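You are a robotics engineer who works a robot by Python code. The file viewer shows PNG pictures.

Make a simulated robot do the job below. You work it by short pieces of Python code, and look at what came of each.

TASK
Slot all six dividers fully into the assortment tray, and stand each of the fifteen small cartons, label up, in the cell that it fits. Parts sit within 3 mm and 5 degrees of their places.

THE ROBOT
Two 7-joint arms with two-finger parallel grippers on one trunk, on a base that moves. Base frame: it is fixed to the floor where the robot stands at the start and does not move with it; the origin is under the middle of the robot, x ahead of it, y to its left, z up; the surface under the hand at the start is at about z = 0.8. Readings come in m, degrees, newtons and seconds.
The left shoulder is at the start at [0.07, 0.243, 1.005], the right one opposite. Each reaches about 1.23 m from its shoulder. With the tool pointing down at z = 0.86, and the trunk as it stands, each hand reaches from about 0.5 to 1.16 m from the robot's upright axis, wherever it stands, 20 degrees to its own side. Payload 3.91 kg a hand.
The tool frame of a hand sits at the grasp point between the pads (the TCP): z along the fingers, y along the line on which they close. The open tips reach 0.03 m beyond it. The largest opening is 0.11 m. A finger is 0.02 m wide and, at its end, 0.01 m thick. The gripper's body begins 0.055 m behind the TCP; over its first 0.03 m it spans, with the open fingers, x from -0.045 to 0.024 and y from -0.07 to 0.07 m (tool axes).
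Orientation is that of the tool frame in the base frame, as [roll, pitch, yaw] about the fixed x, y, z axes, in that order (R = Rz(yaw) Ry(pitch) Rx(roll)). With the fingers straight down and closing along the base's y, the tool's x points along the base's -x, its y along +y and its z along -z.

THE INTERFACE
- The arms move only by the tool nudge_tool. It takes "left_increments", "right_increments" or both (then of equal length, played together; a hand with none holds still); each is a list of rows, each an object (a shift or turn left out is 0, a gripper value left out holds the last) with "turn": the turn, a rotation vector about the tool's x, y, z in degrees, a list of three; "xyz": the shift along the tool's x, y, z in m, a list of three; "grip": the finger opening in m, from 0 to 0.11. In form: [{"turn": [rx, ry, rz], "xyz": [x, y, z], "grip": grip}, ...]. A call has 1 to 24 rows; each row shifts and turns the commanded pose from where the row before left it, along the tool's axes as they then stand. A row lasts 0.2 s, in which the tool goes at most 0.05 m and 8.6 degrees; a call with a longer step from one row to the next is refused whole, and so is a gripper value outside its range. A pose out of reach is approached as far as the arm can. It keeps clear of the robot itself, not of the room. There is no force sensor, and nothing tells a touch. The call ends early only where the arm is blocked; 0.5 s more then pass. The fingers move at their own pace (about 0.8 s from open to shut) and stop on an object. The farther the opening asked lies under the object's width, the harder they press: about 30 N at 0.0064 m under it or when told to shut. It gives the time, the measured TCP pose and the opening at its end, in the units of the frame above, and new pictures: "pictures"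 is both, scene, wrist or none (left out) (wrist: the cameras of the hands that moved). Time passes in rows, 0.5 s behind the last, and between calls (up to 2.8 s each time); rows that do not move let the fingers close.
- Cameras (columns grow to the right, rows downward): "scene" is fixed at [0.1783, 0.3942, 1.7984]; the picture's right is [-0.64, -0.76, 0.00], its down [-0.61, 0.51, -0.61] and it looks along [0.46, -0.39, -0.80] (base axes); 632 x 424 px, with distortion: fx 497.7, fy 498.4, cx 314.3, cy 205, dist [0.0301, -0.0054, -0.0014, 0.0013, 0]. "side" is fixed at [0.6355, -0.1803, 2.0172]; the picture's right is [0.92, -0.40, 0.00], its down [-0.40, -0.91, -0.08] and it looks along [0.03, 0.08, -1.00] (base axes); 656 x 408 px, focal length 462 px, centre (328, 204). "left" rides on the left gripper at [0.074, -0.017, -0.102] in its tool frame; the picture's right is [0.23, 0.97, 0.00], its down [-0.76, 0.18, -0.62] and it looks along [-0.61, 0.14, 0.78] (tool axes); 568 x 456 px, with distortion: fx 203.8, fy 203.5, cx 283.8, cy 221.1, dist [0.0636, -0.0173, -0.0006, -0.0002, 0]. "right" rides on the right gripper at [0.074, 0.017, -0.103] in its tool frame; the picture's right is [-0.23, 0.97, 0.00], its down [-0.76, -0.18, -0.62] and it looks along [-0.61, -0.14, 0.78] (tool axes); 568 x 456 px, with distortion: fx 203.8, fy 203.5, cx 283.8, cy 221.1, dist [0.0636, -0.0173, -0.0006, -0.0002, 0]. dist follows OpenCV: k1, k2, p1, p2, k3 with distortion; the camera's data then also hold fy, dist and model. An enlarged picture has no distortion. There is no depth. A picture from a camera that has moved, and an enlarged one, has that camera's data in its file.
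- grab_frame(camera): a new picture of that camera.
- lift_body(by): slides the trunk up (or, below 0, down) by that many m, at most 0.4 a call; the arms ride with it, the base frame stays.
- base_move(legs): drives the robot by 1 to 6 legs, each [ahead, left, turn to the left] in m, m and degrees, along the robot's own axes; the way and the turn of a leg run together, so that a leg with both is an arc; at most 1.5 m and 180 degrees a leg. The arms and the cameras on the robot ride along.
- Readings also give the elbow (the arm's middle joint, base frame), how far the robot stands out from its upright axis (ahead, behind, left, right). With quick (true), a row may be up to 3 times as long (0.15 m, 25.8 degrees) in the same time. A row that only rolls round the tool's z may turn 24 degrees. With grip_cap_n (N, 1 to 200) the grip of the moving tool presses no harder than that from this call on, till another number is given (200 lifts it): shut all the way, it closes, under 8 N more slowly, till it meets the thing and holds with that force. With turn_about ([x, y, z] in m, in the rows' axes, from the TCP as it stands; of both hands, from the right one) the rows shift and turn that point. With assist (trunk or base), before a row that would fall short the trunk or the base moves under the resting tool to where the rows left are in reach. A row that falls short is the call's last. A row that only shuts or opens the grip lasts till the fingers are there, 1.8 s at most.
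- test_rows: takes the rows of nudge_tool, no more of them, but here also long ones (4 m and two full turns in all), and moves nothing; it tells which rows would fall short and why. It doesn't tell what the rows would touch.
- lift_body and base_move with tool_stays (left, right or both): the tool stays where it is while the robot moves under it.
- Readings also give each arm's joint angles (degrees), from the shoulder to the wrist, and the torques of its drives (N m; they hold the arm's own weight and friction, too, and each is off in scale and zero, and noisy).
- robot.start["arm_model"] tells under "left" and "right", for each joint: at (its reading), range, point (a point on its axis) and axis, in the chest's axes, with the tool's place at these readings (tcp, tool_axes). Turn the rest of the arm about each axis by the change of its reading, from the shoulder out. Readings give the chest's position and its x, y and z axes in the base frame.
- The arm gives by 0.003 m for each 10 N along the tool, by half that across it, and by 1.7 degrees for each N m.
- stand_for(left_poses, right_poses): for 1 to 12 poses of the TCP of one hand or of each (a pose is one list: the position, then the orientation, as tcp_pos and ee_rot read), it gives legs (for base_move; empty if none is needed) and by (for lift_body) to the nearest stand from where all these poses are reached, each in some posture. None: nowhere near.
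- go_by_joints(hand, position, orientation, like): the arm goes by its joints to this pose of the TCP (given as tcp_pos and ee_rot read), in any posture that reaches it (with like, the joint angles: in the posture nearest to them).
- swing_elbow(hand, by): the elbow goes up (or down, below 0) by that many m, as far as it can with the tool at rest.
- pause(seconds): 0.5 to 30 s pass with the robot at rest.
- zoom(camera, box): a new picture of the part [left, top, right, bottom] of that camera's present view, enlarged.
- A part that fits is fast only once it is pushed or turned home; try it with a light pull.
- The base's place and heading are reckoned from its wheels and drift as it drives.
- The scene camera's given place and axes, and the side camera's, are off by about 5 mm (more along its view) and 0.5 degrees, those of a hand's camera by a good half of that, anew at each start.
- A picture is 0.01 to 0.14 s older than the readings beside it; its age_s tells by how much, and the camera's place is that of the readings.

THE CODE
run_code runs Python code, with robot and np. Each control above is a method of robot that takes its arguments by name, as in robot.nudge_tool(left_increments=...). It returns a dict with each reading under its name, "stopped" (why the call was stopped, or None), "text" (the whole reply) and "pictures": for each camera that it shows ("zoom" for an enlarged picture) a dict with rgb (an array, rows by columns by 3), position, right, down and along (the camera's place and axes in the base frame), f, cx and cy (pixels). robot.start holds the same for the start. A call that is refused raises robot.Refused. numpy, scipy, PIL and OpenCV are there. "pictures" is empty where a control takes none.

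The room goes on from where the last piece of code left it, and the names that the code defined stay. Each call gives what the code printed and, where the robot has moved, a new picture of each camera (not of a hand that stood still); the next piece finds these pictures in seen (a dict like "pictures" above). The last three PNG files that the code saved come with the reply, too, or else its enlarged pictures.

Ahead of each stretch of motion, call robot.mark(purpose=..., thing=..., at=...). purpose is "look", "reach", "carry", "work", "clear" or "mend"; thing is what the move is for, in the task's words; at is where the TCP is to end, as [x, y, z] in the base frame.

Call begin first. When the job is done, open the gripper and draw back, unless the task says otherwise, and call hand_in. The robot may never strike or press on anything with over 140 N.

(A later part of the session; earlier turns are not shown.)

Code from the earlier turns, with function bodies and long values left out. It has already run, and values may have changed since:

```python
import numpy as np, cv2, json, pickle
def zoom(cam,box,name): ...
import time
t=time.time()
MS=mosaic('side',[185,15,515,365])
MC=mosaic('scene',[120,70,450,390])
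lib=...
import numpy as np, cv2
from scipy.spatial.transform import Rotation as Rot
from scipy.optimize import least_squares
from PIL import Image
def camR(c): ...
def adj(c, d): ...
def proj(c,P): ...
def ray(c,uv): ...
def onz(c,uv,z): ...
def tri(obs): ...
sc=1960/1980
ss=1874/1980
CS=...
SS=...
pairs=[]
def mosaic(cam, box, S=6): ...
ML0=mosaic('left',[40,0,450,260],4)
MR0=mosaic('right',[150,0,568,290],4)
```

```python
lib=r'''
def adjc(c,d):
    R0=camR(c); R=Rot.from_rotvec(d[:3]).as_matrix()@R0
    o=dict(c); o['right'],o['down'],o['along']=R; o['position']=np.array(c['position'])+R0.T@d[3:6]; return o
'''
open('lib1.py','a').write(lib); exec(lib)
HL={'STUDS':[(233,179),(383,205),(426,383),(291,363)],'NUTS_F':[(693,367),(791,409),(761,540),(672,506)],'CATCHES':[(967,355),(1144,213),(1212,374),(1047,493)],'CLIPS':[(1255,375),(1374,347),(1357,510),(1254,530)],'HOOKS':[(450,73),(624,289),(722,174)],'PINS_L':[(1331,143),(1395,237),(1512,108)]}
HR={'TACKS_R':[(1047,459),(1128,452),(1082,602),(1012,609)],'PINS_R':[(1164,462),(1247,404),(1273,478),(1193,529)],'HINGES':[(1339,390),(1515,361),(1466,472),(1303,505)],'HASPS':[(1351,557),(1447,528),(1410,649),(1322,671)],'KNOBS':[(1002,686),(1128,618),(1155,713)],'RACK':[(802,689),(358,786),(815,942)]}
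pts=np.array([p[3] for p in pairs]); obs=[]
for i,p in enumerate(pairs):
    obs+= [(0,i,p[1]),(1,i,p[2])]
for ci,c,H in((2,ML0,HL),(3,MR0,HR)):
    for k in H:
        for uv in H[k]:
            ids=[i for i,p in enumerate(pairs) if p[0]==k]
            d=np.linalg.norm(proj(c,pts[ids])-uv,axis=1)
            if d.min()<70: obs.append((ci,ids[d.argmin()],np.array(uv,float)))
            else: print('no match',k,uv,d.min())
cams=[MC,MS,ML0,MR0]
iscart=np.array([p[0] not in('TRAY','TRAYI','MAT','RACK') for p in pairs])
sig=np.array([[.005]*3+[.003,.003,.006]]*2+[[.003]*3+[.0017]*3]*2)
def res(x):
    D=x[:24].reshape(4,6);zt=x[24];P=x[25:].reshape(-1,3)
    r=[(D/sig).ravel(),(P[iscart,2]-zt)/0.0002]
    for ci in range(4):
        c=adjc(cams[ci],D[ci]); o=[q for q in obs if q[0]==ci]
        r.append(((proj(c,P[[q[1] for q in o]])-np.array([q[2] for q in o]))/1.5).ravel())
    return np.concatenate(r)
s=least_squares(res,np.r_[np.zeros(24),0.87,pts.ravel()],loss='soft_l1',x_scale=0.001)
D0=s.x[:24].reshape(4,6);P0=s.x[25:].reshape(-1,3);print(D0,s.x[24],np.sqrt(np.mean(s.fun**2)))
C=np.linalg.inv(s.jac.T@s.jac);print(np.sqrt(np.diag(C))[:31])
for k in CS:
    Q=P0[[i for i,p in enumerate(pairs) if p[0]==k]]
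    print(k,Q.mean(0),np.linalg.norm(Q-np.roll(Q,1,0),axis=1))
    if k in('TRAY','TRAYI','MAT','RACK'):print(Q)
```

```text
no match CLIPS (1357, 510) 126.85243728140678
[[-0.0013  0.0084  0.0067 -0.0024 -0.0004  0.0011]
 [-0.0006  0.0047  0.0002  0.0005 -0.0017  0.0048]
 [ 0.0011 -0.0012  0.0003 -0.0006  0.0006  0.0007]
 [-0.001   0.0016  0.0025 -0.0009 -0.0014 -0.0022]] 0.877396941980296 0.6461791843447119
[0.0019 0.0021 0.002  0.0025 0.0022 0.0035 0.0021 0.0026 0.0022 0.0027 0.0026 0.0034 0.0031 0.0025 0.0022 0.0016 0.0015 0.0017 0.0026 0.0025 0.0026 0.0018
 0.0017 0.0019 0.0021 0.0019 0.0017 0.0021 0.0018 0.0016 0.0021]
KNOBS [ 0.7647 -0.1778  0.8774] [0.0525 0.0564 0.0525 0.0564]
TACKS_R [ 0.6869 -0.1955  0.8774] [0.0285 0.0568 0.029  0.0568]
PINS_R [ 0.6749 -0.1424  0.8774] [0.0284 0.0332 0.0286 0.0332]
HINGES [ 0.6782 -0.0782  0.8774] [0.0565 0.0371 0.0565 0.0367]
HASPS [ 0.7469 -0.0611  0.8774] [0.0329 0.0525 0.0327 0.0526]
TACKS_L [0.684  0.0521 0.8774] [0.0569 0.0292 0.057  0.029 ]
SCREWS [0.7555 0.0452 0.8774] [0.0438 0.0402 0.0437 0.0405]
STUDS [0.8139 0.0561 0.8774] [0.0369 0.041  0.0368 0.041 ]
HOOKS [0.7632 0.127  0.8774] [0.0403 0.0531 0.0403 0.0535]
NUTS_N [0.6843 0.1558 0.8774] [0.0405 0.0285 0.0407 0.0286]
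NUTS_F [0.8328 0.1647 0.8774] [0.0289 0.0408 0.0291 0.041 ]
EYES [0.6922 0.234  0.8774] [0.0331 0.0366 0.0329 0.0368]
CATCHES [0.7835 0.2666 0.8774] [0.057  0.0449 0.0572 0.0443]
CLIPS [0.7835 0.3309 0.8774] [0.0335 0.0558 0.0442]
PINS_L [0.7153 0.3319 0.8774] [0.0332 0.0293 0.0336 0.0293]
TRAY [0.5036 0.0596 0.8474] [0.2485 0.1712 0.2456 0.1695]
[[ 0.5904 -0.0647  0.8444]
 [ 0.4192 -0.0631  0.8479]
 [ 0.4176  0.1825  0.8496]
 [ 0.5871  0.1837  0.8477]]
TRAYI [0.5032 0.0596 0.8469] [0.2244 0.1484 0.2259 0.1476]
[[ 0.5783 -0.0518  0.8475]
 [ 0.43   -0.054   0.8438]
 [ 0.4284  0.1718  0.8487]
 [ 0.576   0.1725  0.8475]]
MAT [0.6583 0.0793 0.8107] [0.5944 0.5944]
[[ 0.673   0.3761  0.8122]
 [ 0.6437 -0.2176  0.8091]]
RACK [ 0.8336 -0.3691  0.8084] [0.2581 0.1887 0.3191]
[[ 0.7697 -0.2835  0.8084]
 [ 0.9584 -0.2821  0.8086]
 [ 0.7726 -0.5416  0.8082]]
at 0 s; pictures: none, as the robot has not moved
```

```python
lib=r'''
def ortho(c,O,U,V,ur,vr,res=0.0002,grid=None,gain=1.0):
    us=np.arange(ur[0],ur[1],res); vs=np.arange(vr[1],vr[0],-res)
    uu,vv=np.meshgrid(us,vs)
    P=np.array(O)+uu[...,None]*np.array(U,float)+vv[...,None]*np.array(V,float)
    q=proj(c,P.reshape(-1,3)).reshape(uu.shape+(2,)).astype(np.float32)
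    im=cv2.remap(c['rgb'],q[...,0],q[...,1],cv2.INTER_CUBIC)
    im=np.clip(im.astype(float)*gain,0,255).astype(np.uint8)
    if grid:
        for g in np.arange(np.ceil(ur[0]/grid)*grid,ur[1],grid):
            x=int(round((g-ur[0])/res)); cv2.line(im,(x,0),(x,8),(0,255,255),1); cv2.putText(im,'%d'%round(g*1000),(x-10,20),0,0.35,(0,255,255),1)
        for g in np.arange(np.ceil(vr[0]/grid)*grid,vr[1],grid):
            y=int(round((vr[1]-g)/res)); cv2.line(im,(0,y),(8,y),(0,255,255),1); cv2.putText(im,'%d'%round(g*1000),(10,y+4),0,0.35,(0,255,255),1)
    return im
def save(im,name): Image.fromarray(im).save(name+'.png')
'''
open('lib1.py','a').write(lib); exec(lib)
cC,cS,cL,cR=[adjc(cams[i],D0[i]) for i in range(4)]
a=ortho(cS,[0.5035,0.0596,0.848],[0,-1,0],[1,0,0],(-.135,.135),(-.095,.095),0.0002,0.01)
b=ortho(cC,[0.5035,0.0596,0.848],[0,-1,0],[1,0,0],(-.135,.135),(-.095,.095),0.0002,0.01)
save(a,'a');save(b,'b')
# divider top end points
dS=np.array([[(1283,1478),(1438,1815)],[(1346,1450),(1500,1787)],[(1407,1423),(1562,1759)],[(1470,1396),(1625,1730)],[(1496,1292),(1727,1786)],[(1555,1262),(1789,1755)]])/ss
dC=np.array([[(1547,421),(1790,265)],[(1500,384),(1743,232)],[(1455,350),(1697,199)],[(1411,317),(1652,168)],[(1310,316),(1663,101)],[(1265,283),(1618,75)]])/sc
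for i in range(6):
    A=tri([(cS,dS[i,0]),(cC,dC[i,0])]);B=tri([(cS,dS[i,1]),(cC,dC[i,1])]);print(i,A,B,np.linalg.norm(A-B),(A+B)/2)
```

```text
0 [ 0.7893 -0.3316  0.8539] [ 0.7912 -0.4904  0.8524] 0.1589041502520573 [ 0.7902 -0.411   0.8531]
1 [ 0.8195 -0.3315  0.8539] [ 0.8209 -0.4902  0.8524] 0.1587557370675885 [ 0.8202 -0.4108  0.8531]
2 [ 0.849  -0.3315  0.8529] [ 0.8505 -0.4898  0.8529] 0.1583387366658751 [ 0.8497 -0.4107  0.8529]
3 [ 0.8795 -0.3322  0.8508] [ 0.8806 -0.4899  0.852 ] 0.15766481075806568 [ 0.8801 -0.411   0.8514]
4 [ 0.9083 -0.2953  0.8528] [ 0.9111 -0.5286  0.8531] 0.23325694259077326 [ 0.9097 -0.4119  0.8529]
5 [ 0.9376 -0.2935  0.8533] [ 0.9418 -0.5284  0.85  ] 0.23490649656673376 [ 0.9397 -0.4109  0.8517]
at 0 s; pictures: a.png, b.png
```

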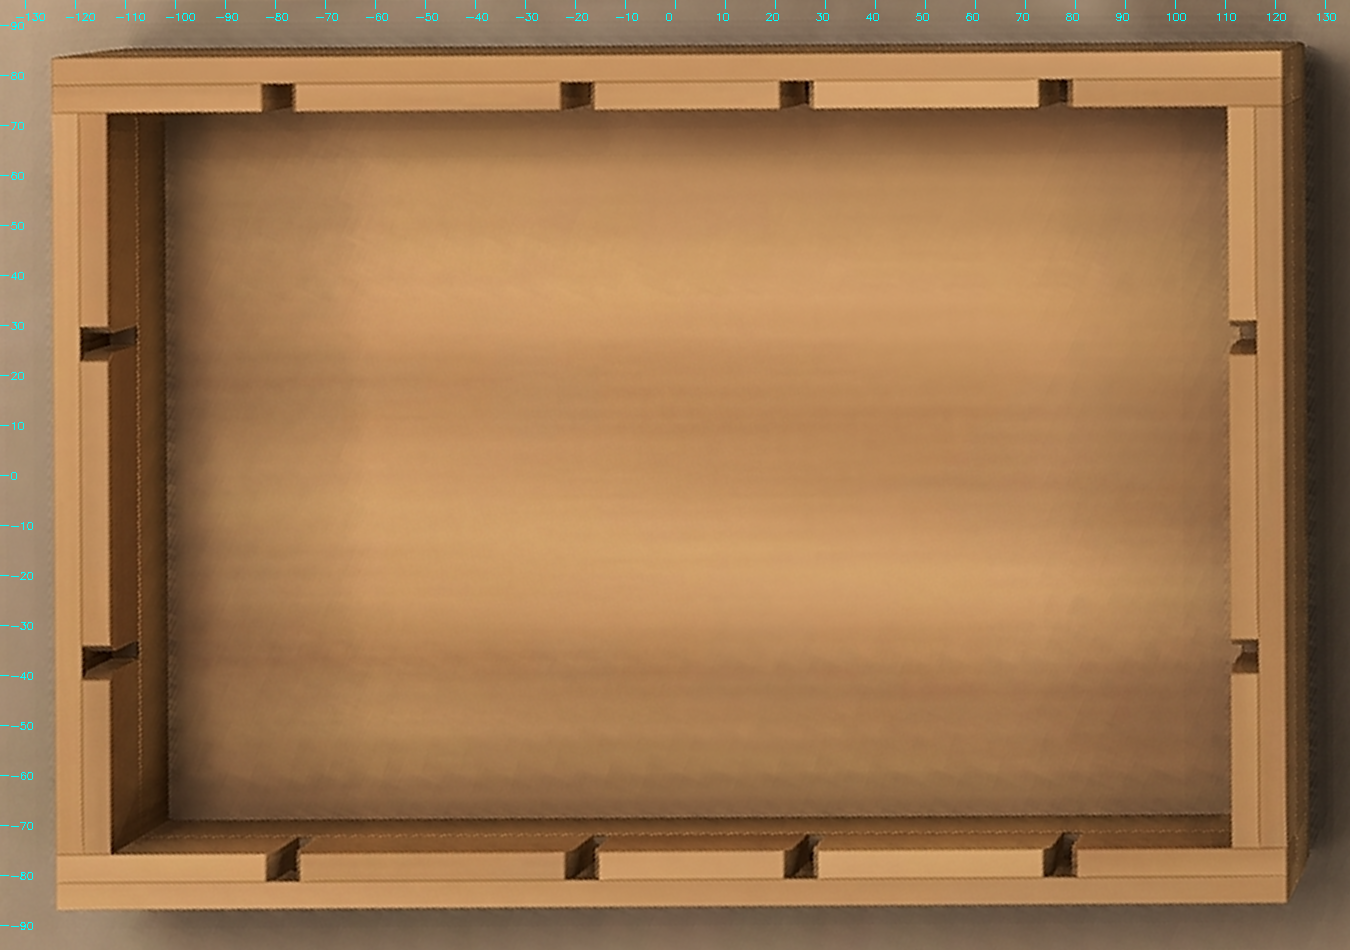

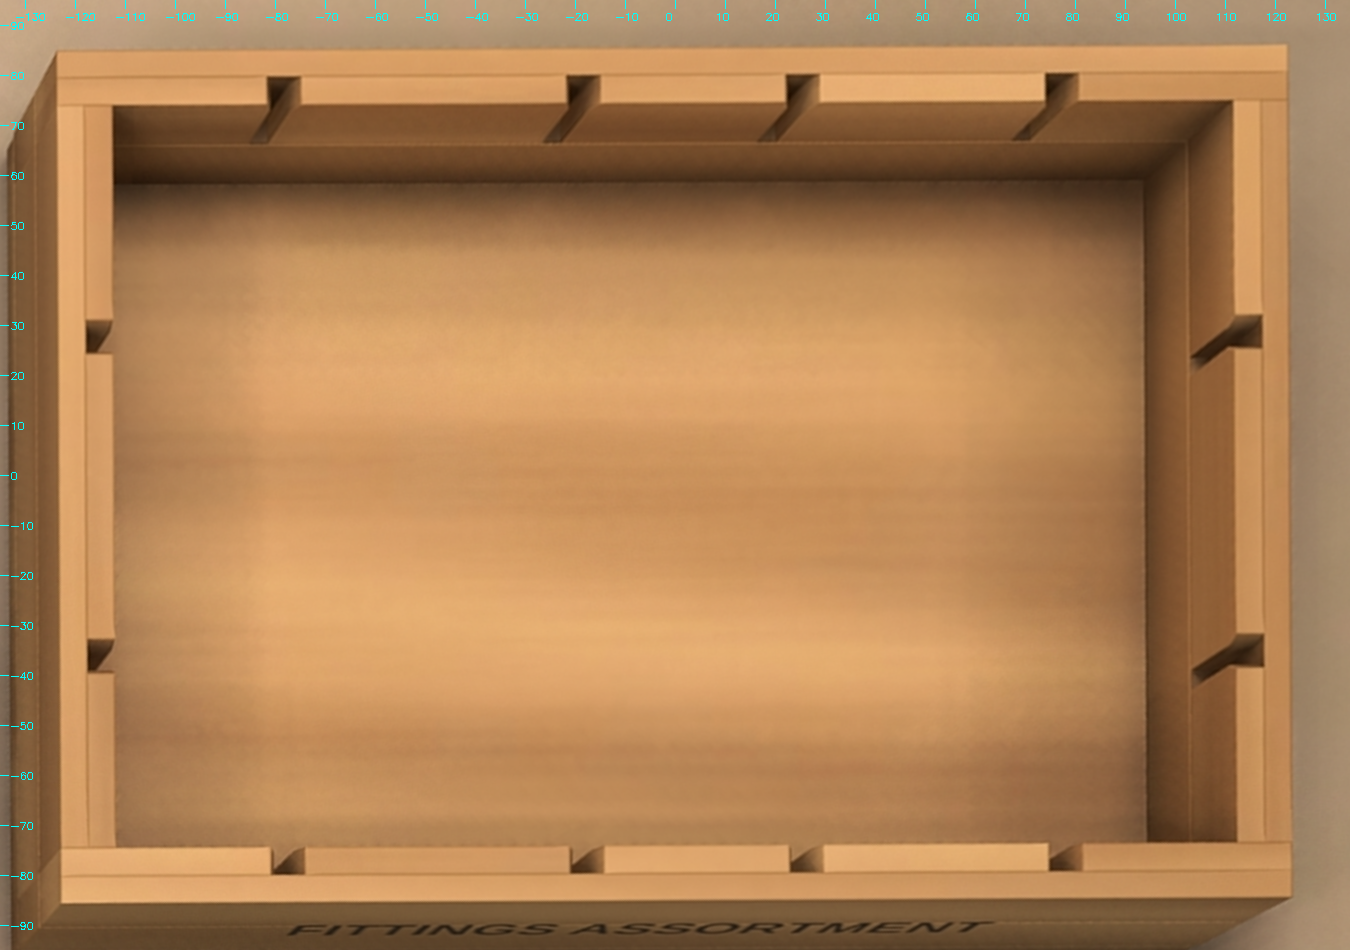

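```python
MR1=mosaic('right',[245,175,360,265],6)
cR1=adjc(MR1,D0[3])
xs=[0.7902,0.8202,0.8498,0.8800,0.9098,0.9397]
ims=[];ims2=[]
for x in xs:
    yaw=0.008
    U=[np.sin(yaw),-np.cos(yaw),0]
    ims.append(ortho(cR1,[x-0.002,-0.411,0.852],U,[0,0,1],(-.13,.13),(-.05,.006),0.0002,0.01,1.7))
    ims2.append(ortho(cC,[x-0.002,-0.411,0.852],U,[0,0,1],(-.13,.13),(-.05,.006),0.0002,0.01,1.7))
save(np.vstack(ims),'a');save(np.vstack(ims2),'b')
```

```text
at 0 s; pictures: a.png, b.png
```

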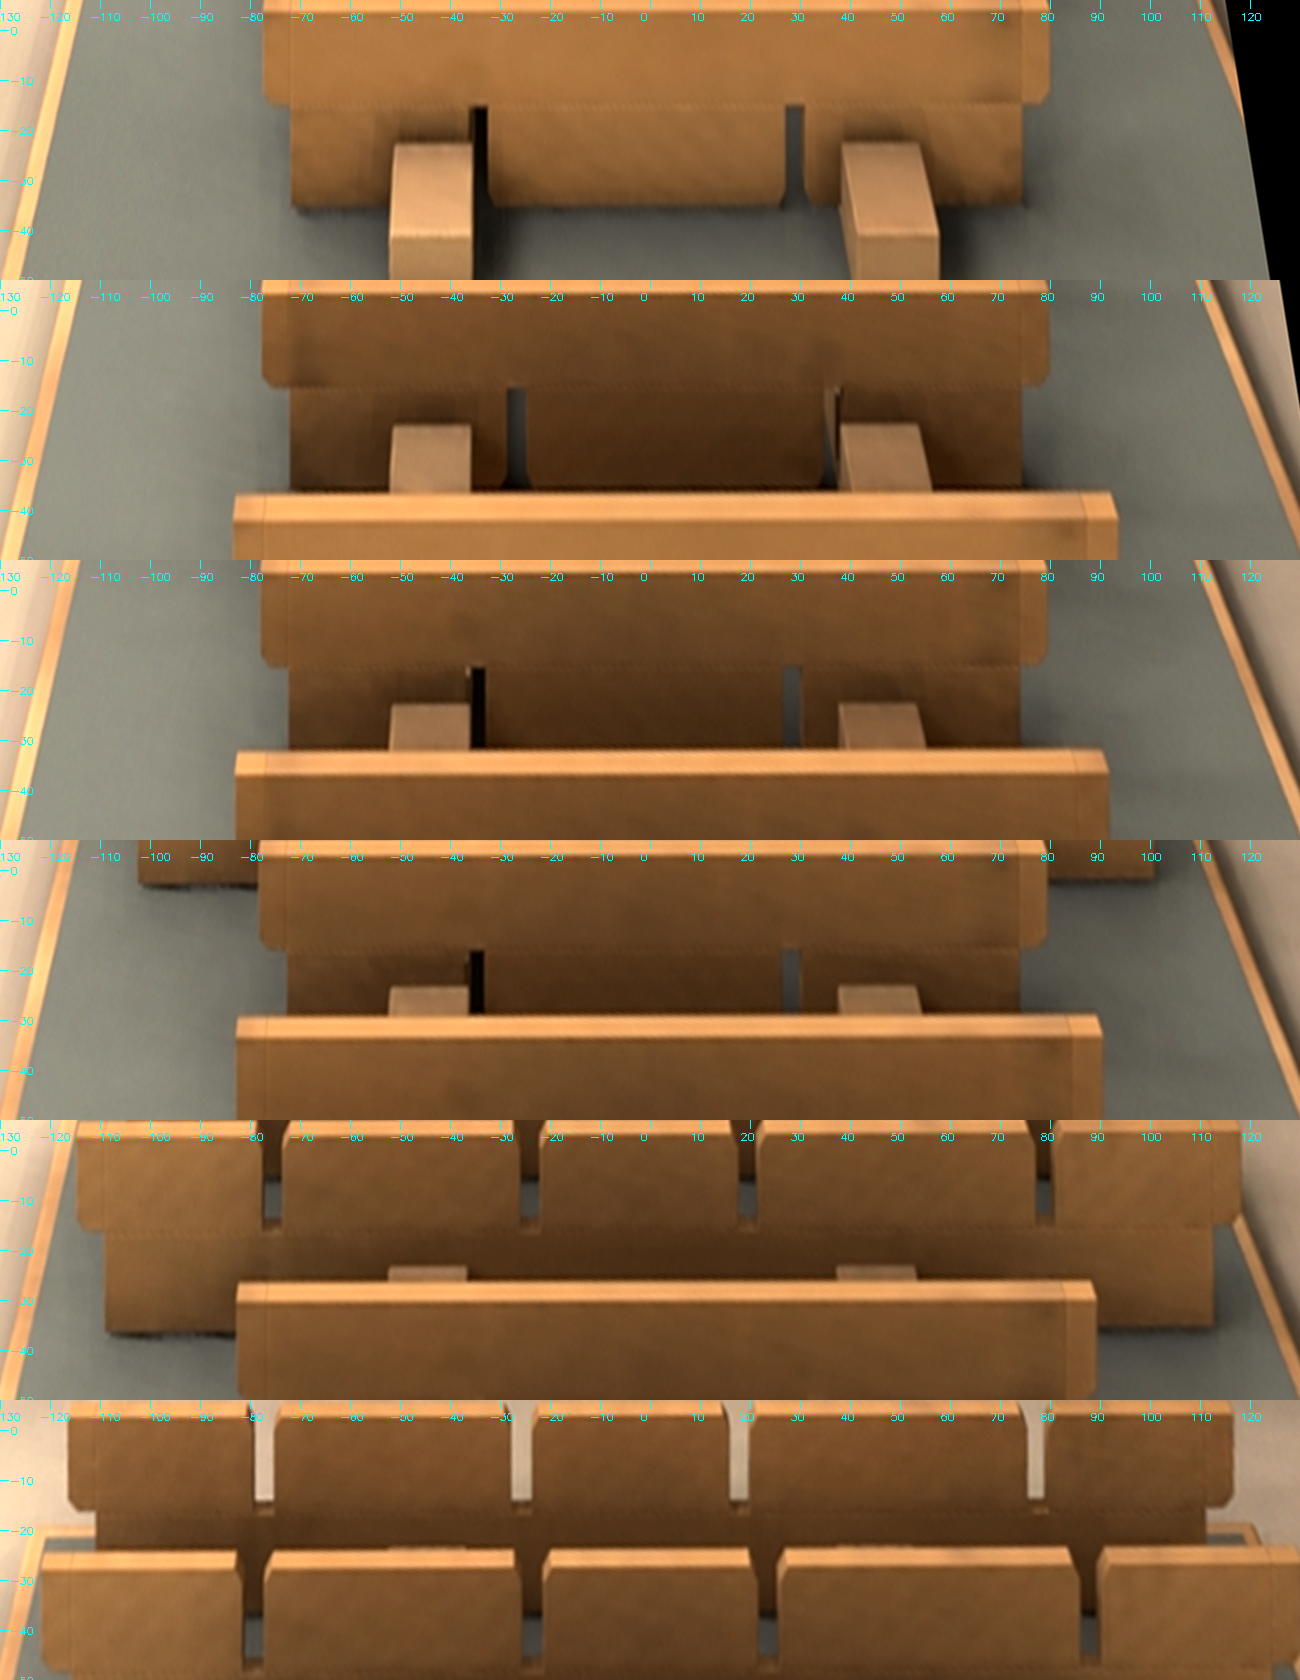

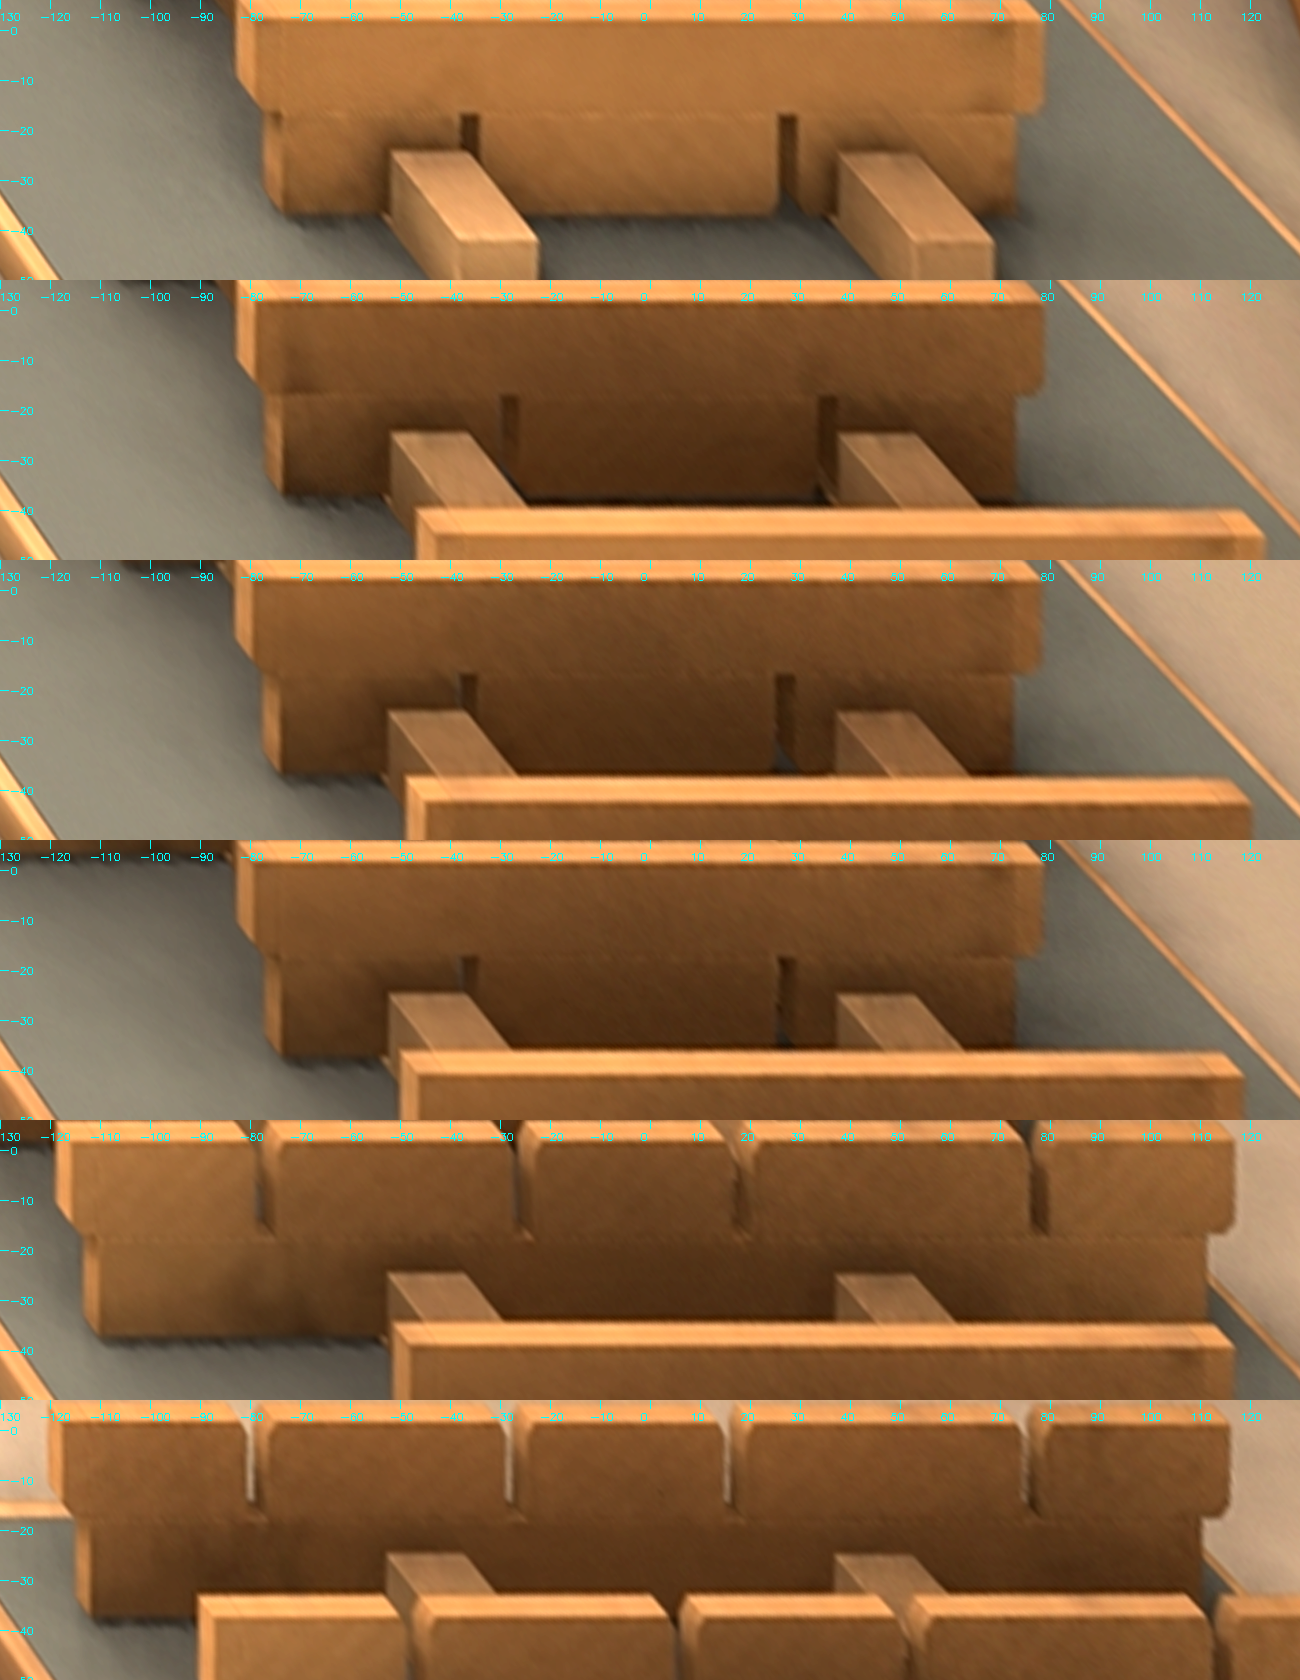

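```python
print(onz(cS,np.array([(1133,0),(1874,1590),(0,735),(487,1915)])/ss,0.802))
print(onz(cC,np.array([(1620,8),(440,688),(1870,258),(1958,1330),(1310,1890)])/sc,0.802))
RP=[[0.94,-0.411,0.862,180,0,90],[0.94,-0.411,0.93,180,0,90],[0.79,-0.411,0.862,180,0,-90],[0.467,0.06,0.855,180,0,-90],[0.467,0.06,0.93,180,0,-90],[0.503,0.137,0.855,180,0,180],[0.448,-0.035,0.88,180,0,180],[0.448,-0.035,0.98,180,0,90],[0.448,0.06,0.98,180,0,180]]
LP=[[0.448,0.155,0.88,180,0,180],[0.448,0.155,0.98,180,0,90],[0.448,0.06,0.98,180,0,180],[0.83,0.165,0.88,180,0,180],[0.78,0.33,0.88,180,0,180]]
r=robot.stand_for(left_poses=LP,right_poses=RP);print(r['text'])
r=robot.stand_for(right_poses=RP);print(r['text'])
for p in RP: print(p,robot.stand_for(right_poses=[p])['text'])
```

```text
[[ 1.0184  0.3295  0.802 ]
 [ 1.0213 -0.4914  0.802 ]
 [ 0.3861  0.2146  0.802 ]
 [ 0.3861 -0.3742  0.802 ]]
[[ 1.0189 -0.6152  0.802 ]
 [ 1.0148  0.1143  0.802 ]
 [ 0.8021 -0.5716  0.802 ]
 [ 0.3857 -0.159   0.802 ]
 [ 0.3858  0.1625  0.802 ]]
legs: [[0.0, -0.075, 0.0], [0.0, 0.0, 15.0]]
by: 0.0
legs: [[0.075, -0.075, 0.0]]
by: 0.0
[0.94, -0.411, 0.862, 180, 0, 90] legs: [[0.075, 0.0, 0.0]]
by: 0.0
[0.94, -0.411, 0.93, 180, 0, 90] legs: [[0.075, 0.0, 0.0]]
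by: 0.0
[0.79, -0.411, 0.862, 180, 0, -90] legs: []
by: 0.0
[0.467, 0.06, 0.855, 180, 0, -90] legs: []
by: 0.0
[0.467, 0.06, 0.93, 180, 0, -90] legs: []
by: 0.0
[0.503, 0.137, 0.855, 180, 0, 180] legs: []
by: 0.0
[0.448, -0.035, 0.88, 180, 0, 180] legs: []
by: 0.0
[0.448, -0.035, 0.98, 180, 0, 90] legs: []
by: 0.0
[0.448, 0.06, 0.98, 180, 0, 180] legs: []
by: 0.0
at 0 s; pictures: scene, side
```

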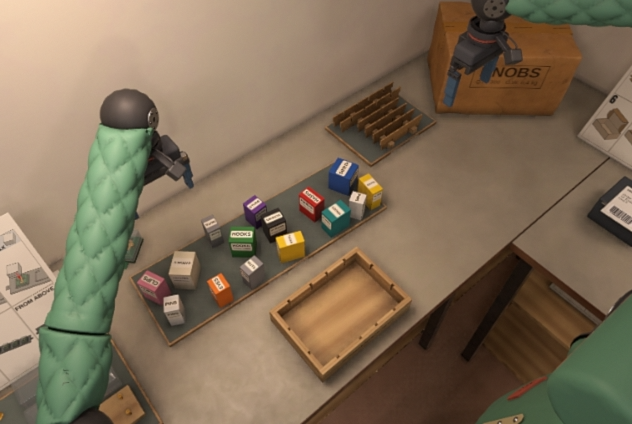

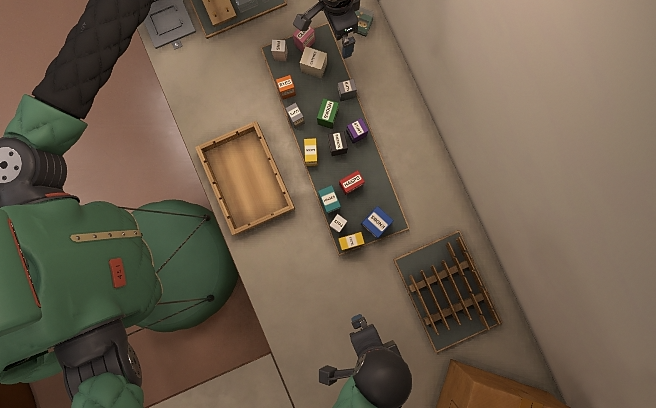

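```python
lib=r'''
def Rof(e): return Rot.from_euler('xyz',e,degrees=True).as_matrix()
def Rdown(psi): return Rof([180,0,psi])
def fk(h,q,full=False):
    m=robot.start['arm_model'][h]
    R=np.eye(3);t=np.zeros(3);pts=[]
    for i in range(7):
        a=np.array(m['axis'][i]);a=a/np.linalg.norm(a);p=np.array(m['point'][i])
        pts.append(R@p+t)
        Ri=Rot.from_rotvec(a*np.radians(q[i]-m['at'][i])).as_matrix()
        t=t+R@(p-Ri@p);R=R@Ri
    P=R@np.array(m['tcp'])+t; T=R@np.array(m['tool_axes']).T
    c=np.array(robot.start['chest position']);A=np.array(robot.start['chest axes']).T
    if full: return c+A@P,A@T,np.array([c+A@p for p in pts])
    return c+A@P,A@T
def ik(h,P,R,q0,w=1e-4):
    rg=np.array(robot.start['arm_model'][h]['range'])
    def f(q):
        p,T=fk(h,q)
        return np.r_[(p-P),0.3*Rot.from_matrix(R.T@T).as_rotvec(),w*np.radians(q-q0)*10]
    s=least_squares(f,np.clip(q0,rg[:,0]+.01,rg[:,1]-.01),bounds=(rg[:,0],rg[:,1]))
    return s.x,np.linalg.norm(s.fun[:6])
'''
open('lib1.py','a').write(lib); exec(lib)
print(fk('right',robot.start['right_joint angles'],True))
def rows_between(p0,R0,p1,R1):
    return {'xyz':list(R0.T@(np.array(p1)-p0)),'turn':list(np.degrees(Rot.from_matrix(R0.T@R1).as_rotvec()))}
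def test(h,way,p0=None,psi0=180):
    p=np.array(robot.start[h+'_tcp_pos']) if p0 is None else p0;R=Rdown(psi0);rows=[]
    for w in way:
        R1=Rdown(w[3]);rows.append(rows_between(p,R,w[:3],R1));p=np.array(w[:3]);R=R1
    r=robot.test_rows(**{h+'_increments':rows});print(r['text']);return r
for way in ([[0.94,-0.411,0.93,90],[0.94,-0.411,0.86,90],[0.94,-0.411,0.95,90],[0.65,-0.25,0.96,180],[0.467,0.06,0.93,270],[0.467,0.06,0.85,270]],
            [[0.94,-0.411,0.93,270],[0.94,-0.411,0.86,270],[0.94,-0.411,0.95,270],[0.65,-0.25,0.96,180],[0.467,0.06,0.93,90],[0.467,0.06,0.85,90]]):
    test('right',way)
    q=np.array(robot.start['right_joint angles'])
    for w in way:
        q,e=ik('right',np.array(w[:3]),Rdown(w[3]),q);print(w,q.round(0),round(e,4),fk('right',q,True)[2][3])
```

```text
(array([ 0.6152, -0.3958,  1.1236]), array([[-1.    ,  0.0002,  0.0074],
       [ 0.0002,  1.    ,  0.001 ],
       [-0.0074,  0.001 , -1.    ]]), array([[ 0.0705, -0.1558,  1.0049],
       [ 0.0705, -0.2425,  1.005 ],
       [ 0.0941, -0.3684,  1.1046],
       [ 0.1842, -0.6515,  1.3419],
       [ 0.334 , -0.5852,  1.3485],
       [ 0.6138, -0.396 ,  1.3136],
       [ 0.6142, -0.396 ,  1.2586]]))
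right hand would fall short: row 5, 6 (row 5: joint 1, 2 at its end (1 is at the shoulder); short by 0.083 m and 20.0 degrees; another posture of the arm reaches the last pose; with assist the robot looks for a place from which the rows are in reach)
[0.94, -0.411, 0.93, 90] [-55. 147.  35.  70. 131. -72. 106.] 0.0 [ 0.4682 -0.5193  1.2479]
[0.94, -0.411, 0.86, 90] [-59. 146.  35.  72. 129. -68. 107.] 0.0 [ 0.4819 -0.5243  1.2174]
[0.94, -0.411, 0.95, 90] [-54. 147.  36.  70. 130. -74. 106.] 0.0 [ 0.4645 -0.522   1.2508]
[0.65, -0.25, 0.96, 180] [-42. 132.  48. 118. 115. -74.  55.] 0.0 [ 0.3447 -0.6288  1.2683]
[0.467, 0.06, 0.93, 270] [-66. 147.  83. 134. 108. -75.   8.] 0.0607 [ 0.505  -0.5061  1.1933]
[0.467, 0.06, 0.85, 270] [-66. 147.  73. 136. 102. -67.   9.] 0.0744 [ 0.5069 -0.5072  1.1876]
right hand would fall short: row 5, 6 (row 5: joint 1, 2 at its end (1 is at the shoulder); short by 0.083 m and 20.0 degrees; another posture of the arm reaches the last pose; with assist the robot looks for a place from which the rows are in reach)
[0.94, -0.411, 0.93, 270] [-58. 143.  44.  70. 123. -76. -71.] 0.0 [ 0.4675 -0.5439  1.2179]
[0.94, -0.411, 0.86, 270] [-62. 143.  43.  72. 122. -71. -70.] 0.0 [ 0.4791 -0.5468  1.1901]
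[0.94, -0.411, 0.95, 270] [-57. 144.  44.  70. 123. -78. -71.] 0.0 [ 0.4646 -0.5426  1.225 ]
[0.65, -0.25, 0.96, 180] [-27. 147.  25. 118. 131. -57.  43.] 0.0 [ 0.3133 -0.5241  1.3994]
[0.467, 0.06, 0.93, 90] [-58. 147.  74. 131. 117. -68. 172.] 0.0859 [ 0.4758 -0.5072  1.2489]
[0.467, 0.06, 0.85, 90] [-66. 147.  72. 131. 109. -66. 172.] 0.0977 [ 0.5071 -0.5075  1.1865]
at 0 s; pictures: scene, side
```

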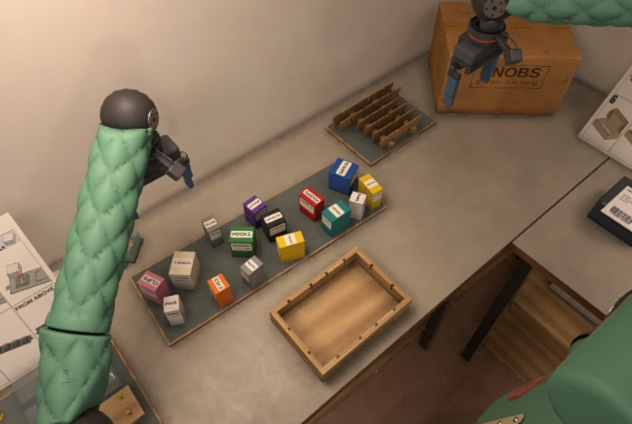

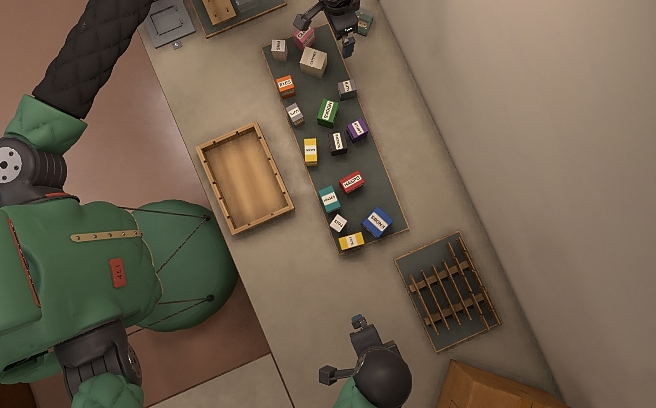

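```python
rg=np.array(robot.start['arm_model']['right']['range'])
def sols(h,P,psi,n=40,seed=0):
    rng=np.random.default_rng(seed);out=[]
    for i in range(n):
        q0=rng.uniform(rg[:,0],rg[:,1]);q,e=ik(h,np.array(P),Rdown(psi),q0,1e-6)
        if e<1e-3: out.append(np.r_[q,fk(h,q,True)[2][3]])
    out=np.array(out);return out[np.argsort(out[:,0])]
np.set_printoptions(precision=2)
print(sols('right',[0.94,-0.411,0.87],90,30))
print(sols('right',[0.467,0.06,0.86],270,30))
np.set_printoptions(precision=4)
a=mosaic('scene',[0,0,632,424],2);save(a['rgb'],'a')
a=mosaic('side',[0,0,656,408],2);save(a['rgb'],'b')
```

```text
[[ -65.77  140.09   52.1    71.61  114.93  -76.41  112.5     0.48   -0.57    1.16]
 [ -59.48  145.08   37.88   71.6   -53.9    69.86  -71.55    0.48   -0.53    1.21]
 [ -58.55  146.13   35.45   71.61  128.26  -68.73  107.55    0.48   -0.53    1.22]
 [  68.48   36.58  -42.11   71.59   60.13 -115.    110.85    0.5    -0.54    0.87]
 [  68.49   36.6   -42.14   71.6  -119.84  115.    -69.14    0.5    -0.54    0.87]
 [  68.49   36.6   -42.14   71.6  -119.84  115.    -69.14    0.5    -0.54    0.87]
 [  68.49   36.6   -42.14   71.6  -119.84  115.    -69.14    0.5    -0.54    0.87]
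 [  72.24  -15.94   50.46   71.58  -60.31 -114.9    47.15    0.58   -0.12    0.87]
 [  83.79  -21.89   72.64   71.61  100.41  102.31 -137.71    0.58   -0.07    0.96]
 [  85.33   44.42  -75.39   71.59  -96.84   99.67  -63.83    0.48   -0.6     0.98]
 [  89.6    45.    -82.95   71.59  -92.43   96.34  -63.56    0.48   -0.6     1.01]
 [  96.45   45.09  -94.92   71.59  -85.59   91.12  -63.65    0.48   -0.6     1.05]
 [  99.42   44.82 -100.13   71.59  -82.6    88.85  -63.89    0.48   -0.6     1.07]
 [ 108.86   42.49 -117.3    71.6   107.78  -81.23  114.42    0.47   -0.58    1.12]
 [ 109.62  -19.43  118.75   71.59 -115.14  -76.29   45.63    0.57   -0.09    1.16]
 [ 112.12   41.07 -123.6    71.59  -68.06   78.39  -66.64    0.47   -0.57    1.15]
 [ 113.11  -17.36  125.58   71.61   58.8    72.59 -132.32    0.56   -0.11    1.19]
 [ 120.25   35.19 -141.45   71.59  -54.47   70.17  -71.31    0.48   -0.54    1.21]
 [ 121.59   -8.99  144.94   71.59 -141.38  -63.02   56.73    0.54   -0.18    1.26]]
[[  70.13   18.7   -66.18  130.94   86.22 -115.     17.43    0.57   -0.38    0.84]
 [  70.13   18.7   -66.18  130.94   86.22 -115.     17.43    0.57   -0.38    0.84]
 [  75.96   20.83  -71.39  130.94   88.65 -108.71   17.73    0.58   -0.4     0.89]
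 [  79.22   21.77  -74.33  130.94   89.92 -105.3    17.78    0.58   -0.41    0.92]
 [  89.94   23.67  -84.03  130.92  -86.15   94.54 -162.6     0.58   -0.43    1.01]
 [  94.29   23.95  -87.99  130.92  -84.59   90.27 -162.94    0.58   -0.43    1.04]
 [  98.53   23.96  -91.85  130.92  -83.04   86.15 -163.39    0.57   -0.43    1.08]
 [ 104.98   23.46  -97.72  130.92  -80.59   79.86 -164.3     0.57   -0.42    1.13]
 [ 106.87   23.2   -99.43  130.92  -79.83   78.   -164.63    0.56   -0.42    1.15]
 [ 151.91   -2.92 -138.52  130.93  -33.86   29.98  159.      0.35   -0.19    1.47]
 [ 160.18  -13.28 -144.66  130.93   -2.67   25.41  129.85    0.28   -0.1     1.49]]
at 0 s; pictures: a.png, b.png
```

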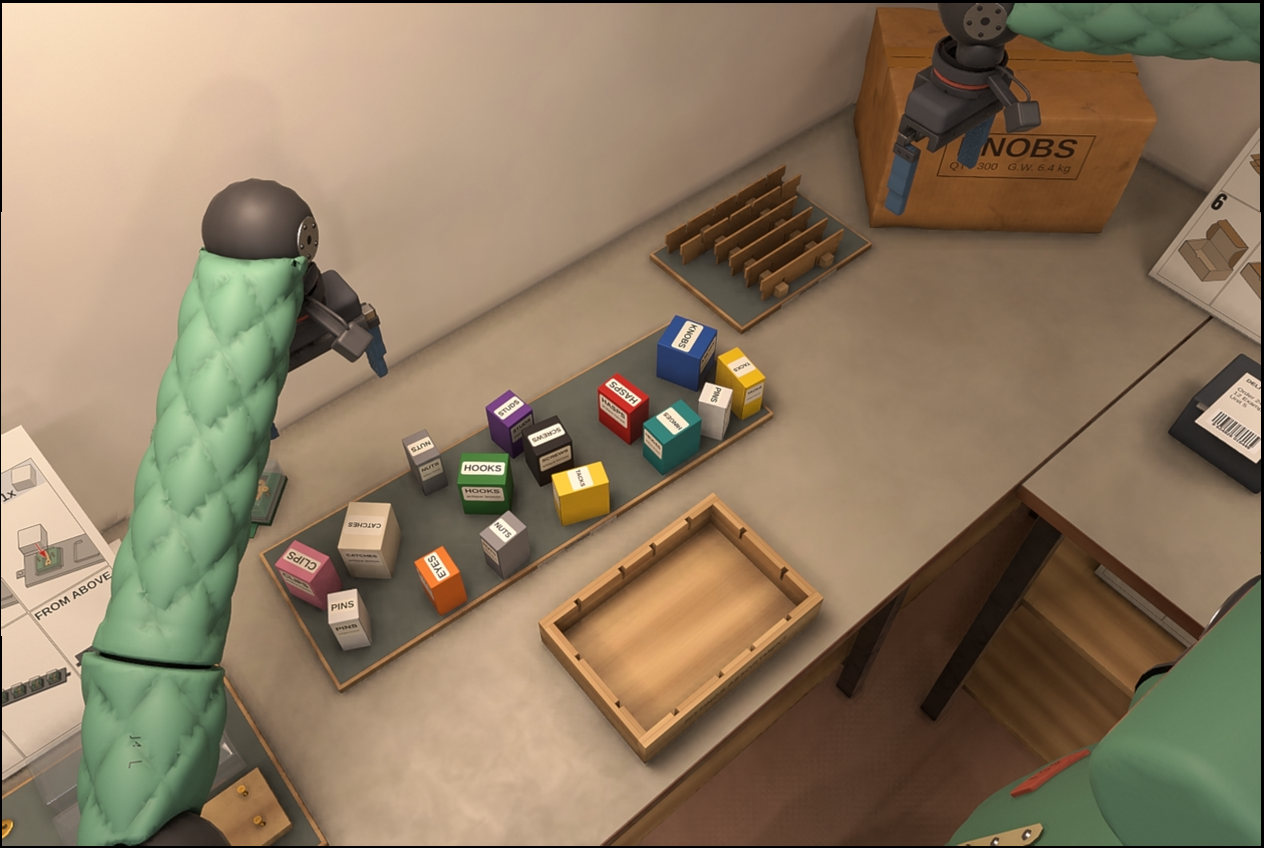

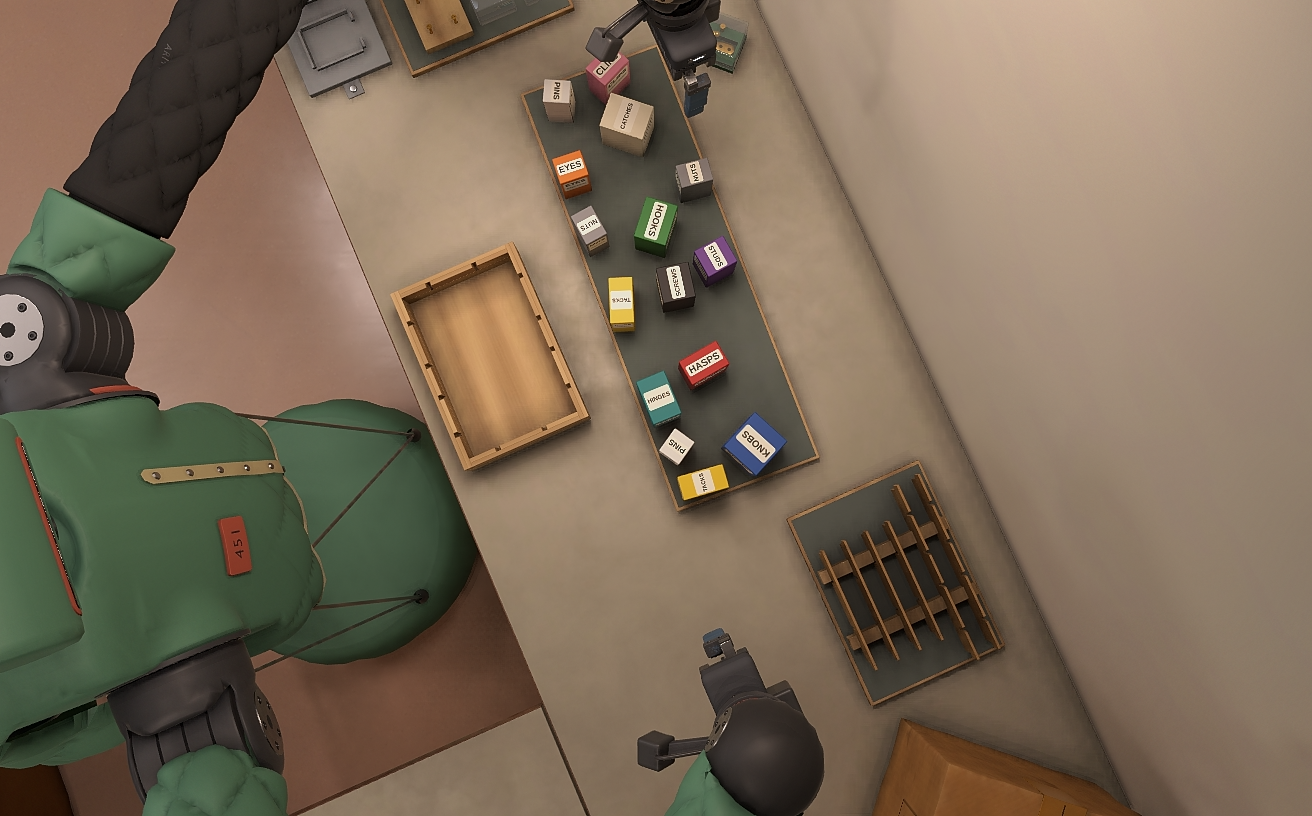

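```python
full=adjc(robot.start['pictures']['scene'],D0[0])
print('board',onz(full,[(575,136),(631,171)],0.802))
print('box',onz(full,[(436,113),(551,116)],0.802), [onz(full,[(578,59),(441,46),(438,3)],z) for z in (0.95,1.0)])
MR2=mosaic('right',[0,0,284,456],2);save(MR2['rgb'],'a')
q0=np.array(robot.start['right_joint angles'])
for P,psi in (([0.75,-0.38,1.05],150),([0.80,-0.40,1.05],135),([0.70,-0.35,1.10],150)):
  for like in ([115,45,-120,90,110,-90,60],[130,45,-135,90,125,-80,60]):
    q1,e=ik('right',np.array(P),Rdown(psi),np.array(like,float),1e-4);print(P,q1.round(0),e)
    for s in np.linspace(0,1,7):
        p,T,pts_=fk('right',q0+(q1-q0)*s,True);print('  ',p.round(2),T[:,2].round(2),pts_[3].round(2))
```

```text
board [[ 0.4909 -0.7952  0.802 ]
 [ 0.3254 -0.7924  0.802 ]]
box [[ 0.8006 -0.5726  0.802 ]
 [ 0.5806 -0.8139  0.802 ]] [array([[ 0.607 , -0.8791,  0.95  ],
       [ 0.885 , -0.6437,  0.95  ],
       [ 1.0368, -0.799 ,  0.95  ]]), array([[ 0.5819, -0.8039,  1.    ],
       [ 0.8435, -0.5824,  1.    ],
       [ 0.9863, -0.7285,  1.    ]])]
[0.75, -0.38, 1.05] [ 128.   56. -116.   99.  111.  -93.   69.] 1.2868774228933578e-06
   [ 0.62 -0.4   1.12] [ 0.01  0.   -1.  ] [ 0.18 -0.65  1.34]
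   [ 0.56 -0.56  1.12] [ 0.1   0.14 -0.98] [ 0.06 -0.72  1.25]
   [ 0.55 -0.64  1.04] [ 0.14  0.32 -0.94] [ 0.03 -0.77  1.13]
   [ 0.59 -0.61  0.97] [ 0.1   0.46 -0.88] [ 0.09 -0.78  1.03]
   [ 0.66 -0.52  0.94] [ 0.01  0.47 -0.88] [ 0.2  -0.77  1.  ]
   [ 0.72 -0.43  0.98] [-0.04  0.31 -0.95] [ 0.3  -0.73  1.06]
   [ 0.75 -0.38  1.05] [-0. -0. -1.] [ 0.34 -0.67  1.2 ]
[0.75, -0.38, 1.05] [ 141.   50. -136.   99.  120.  -84.   65.] 1.194886214015757e-06
   [ 0.62 -0.4   1.12] [ 0.01  0.   -1.  ] [ 0.18 -0.65  1.34]
   [ 0.56 -0.57  1.1 ] [ 0.11  0.19 -0.97] [ 0.06 -0.73  1.24]
   [ 0.55 -0.63  1.01] [ 0.15  0.42 -0.89] [ 0.03 -0.77  1.1 ]
   [ 0.61 -0.57  0.94] [ 0.09  0.57 -0.82] [ 0.11 -0.78  1.01]
   [ 0.69 -0.46  0.92] [-0.03  0.56 -0.83] [ 0.24 -0.76  1.01]
   [ 0.73 -0.37  0.96] [-0.08  0.35 -0.93] [ 0.33 -0.71  1.11]
   [ 0.75 -0.38  1.05] [-0. -0. -1.] [ 0.32 -0.64  1.28]
[0.8, -0.4, 1.05] [ 127.   52. -118.   91.  112.  -92.   79.] 1.4826718258028913e-06
   [ 0.62 -0.4   1.12] [ 0.01  0.   -1.  ] [ 0.18 -0.65  1.34]
   [ 0.57 -0.57  1.11] [ 0.11  0.16 -0.98] [ 0.06 -0.73  1.25]
   [ 0.56 -0.66  1.03] [ 0.15  0.35 -0.92] [ 0.04 -0.77  1.12]
   [ 0.61 -0.63  0.95] [ 0.11  0.49 -0.86] [ 0.1  -0.78  1.02]
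   [ 0.69 -0.54  0.92] [ 0.01  0.5  -0.87] [ 0.22 -0.76  0.99]
   [ 0.76 -0.44  0.96] [-0.05  0.33 -0.94] [ 0.33 -0.72  1.06]
   [ 0.8  -0.4   1.05] [-0. -0. -1.] [ 0.37 -0.65  1.21]
[0.8, -0.4, 1.05] [ 139.   46. -138.   91.  122.  -82.   74.] 1.225826541846044e-06
   [ 0.62 -0.4   1.12] [ 0.01  0.   -1.  ] [ 0.18 -0.65  1.34]
   [ 0.57 -0.58  1.1 ] [ 0.11  0.21 -0.97] [ 0.06 -0.73  1.24]
   [ 0.57 -0.64  1.  ] [ 0.16  0.45 -0.88] [ 0.04 -0.78  1.1 ]
   [ 0.63 -0.58  0.91] [ 0.09  0.6  -0.79] [ 0.13 -0.78  1.  ]
   [ 0.72 -0.47  0.9 ] [-0.04  0.59 -0.81] [ 0.26 -0.75  1.  ]
   [ 0.77 -0.38  0.94] [-0.1   0.37 -0.93] [ 0.35 -0.69  1.12]
   [ 0.8  -0.4   1.05] [-0.  0. -1.] [ 0.35 -0.61  1.29]
[0.7, -0.35, 1.1] [ 132.   56. -114.  104.  115.  -97.   75.] 1.7305992605918216e-06
   [ 0.62 -0.4   1.12] [ 0.01  0.   -1.  ] [ 0.18 -0.65  1.34]
   [ 0.56 -0.56  1.12] [ 0.1   0.14 -0.98] [ 0.06 -0.72  1.25]
   [ 0.53 -0.62  1.06] [ 0.14  0.33 -0.93] [ 0.03 -0.77  1.13]
   [ 0.57 -0.59  0.99] [ 0.1   0.47 -0.88] [ 0.08 -0.78  1.03]
   [ 0.64 -0.5   0.98] [ 0.    0.48 -0.88] [ 0.19 -0.77  1.01]
   [ 0.68 -0.4   1.03] [-0.05  0.31 -0.95] [ 0.29 -0.73  1.08]
   [ 0.7  -0.35  1.1 ] [-0. -0. -1.] [ 0.32 -0.67  1.22]
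[0.7, -0.35, 1.1] [ 147.   50. -134.  104.  123.  -87.   69.] 1.5786212869175789e-06
   [ 0.62 -0.4   1.12] [ 0.01  0.   -1.  ] [ 0.18 -0.65  1.34]
   [ 0.55 -0.56  1.11] [ 0.11  0.19 -0.97] [ 0.05 -0.73  1.24]
   [ 0.54 -0.61  1.03] [ 0.15  0.43 -0.89] [ 0.03 -0.77  1.11]
   [ 0.6  -0.55  0.97] [ 0.08  0.58 -0.81] [ 0.11 -0.78  1.01]
   [ 0.66 -0.44  0.97] [-0.04  0.56 -0.83] [ 0.23 -0.76  1.02]
   [ 0.7  -0.35  1.02] [-0.08  0.34 -0.94] [ 0.31 -0.71  1.13]
   [ 0.7  -0.35  1.1 ] [-0. -0. -1.] [ 0.29 -0.64  1.3 ]
at 0 s; pictures: a.png
```

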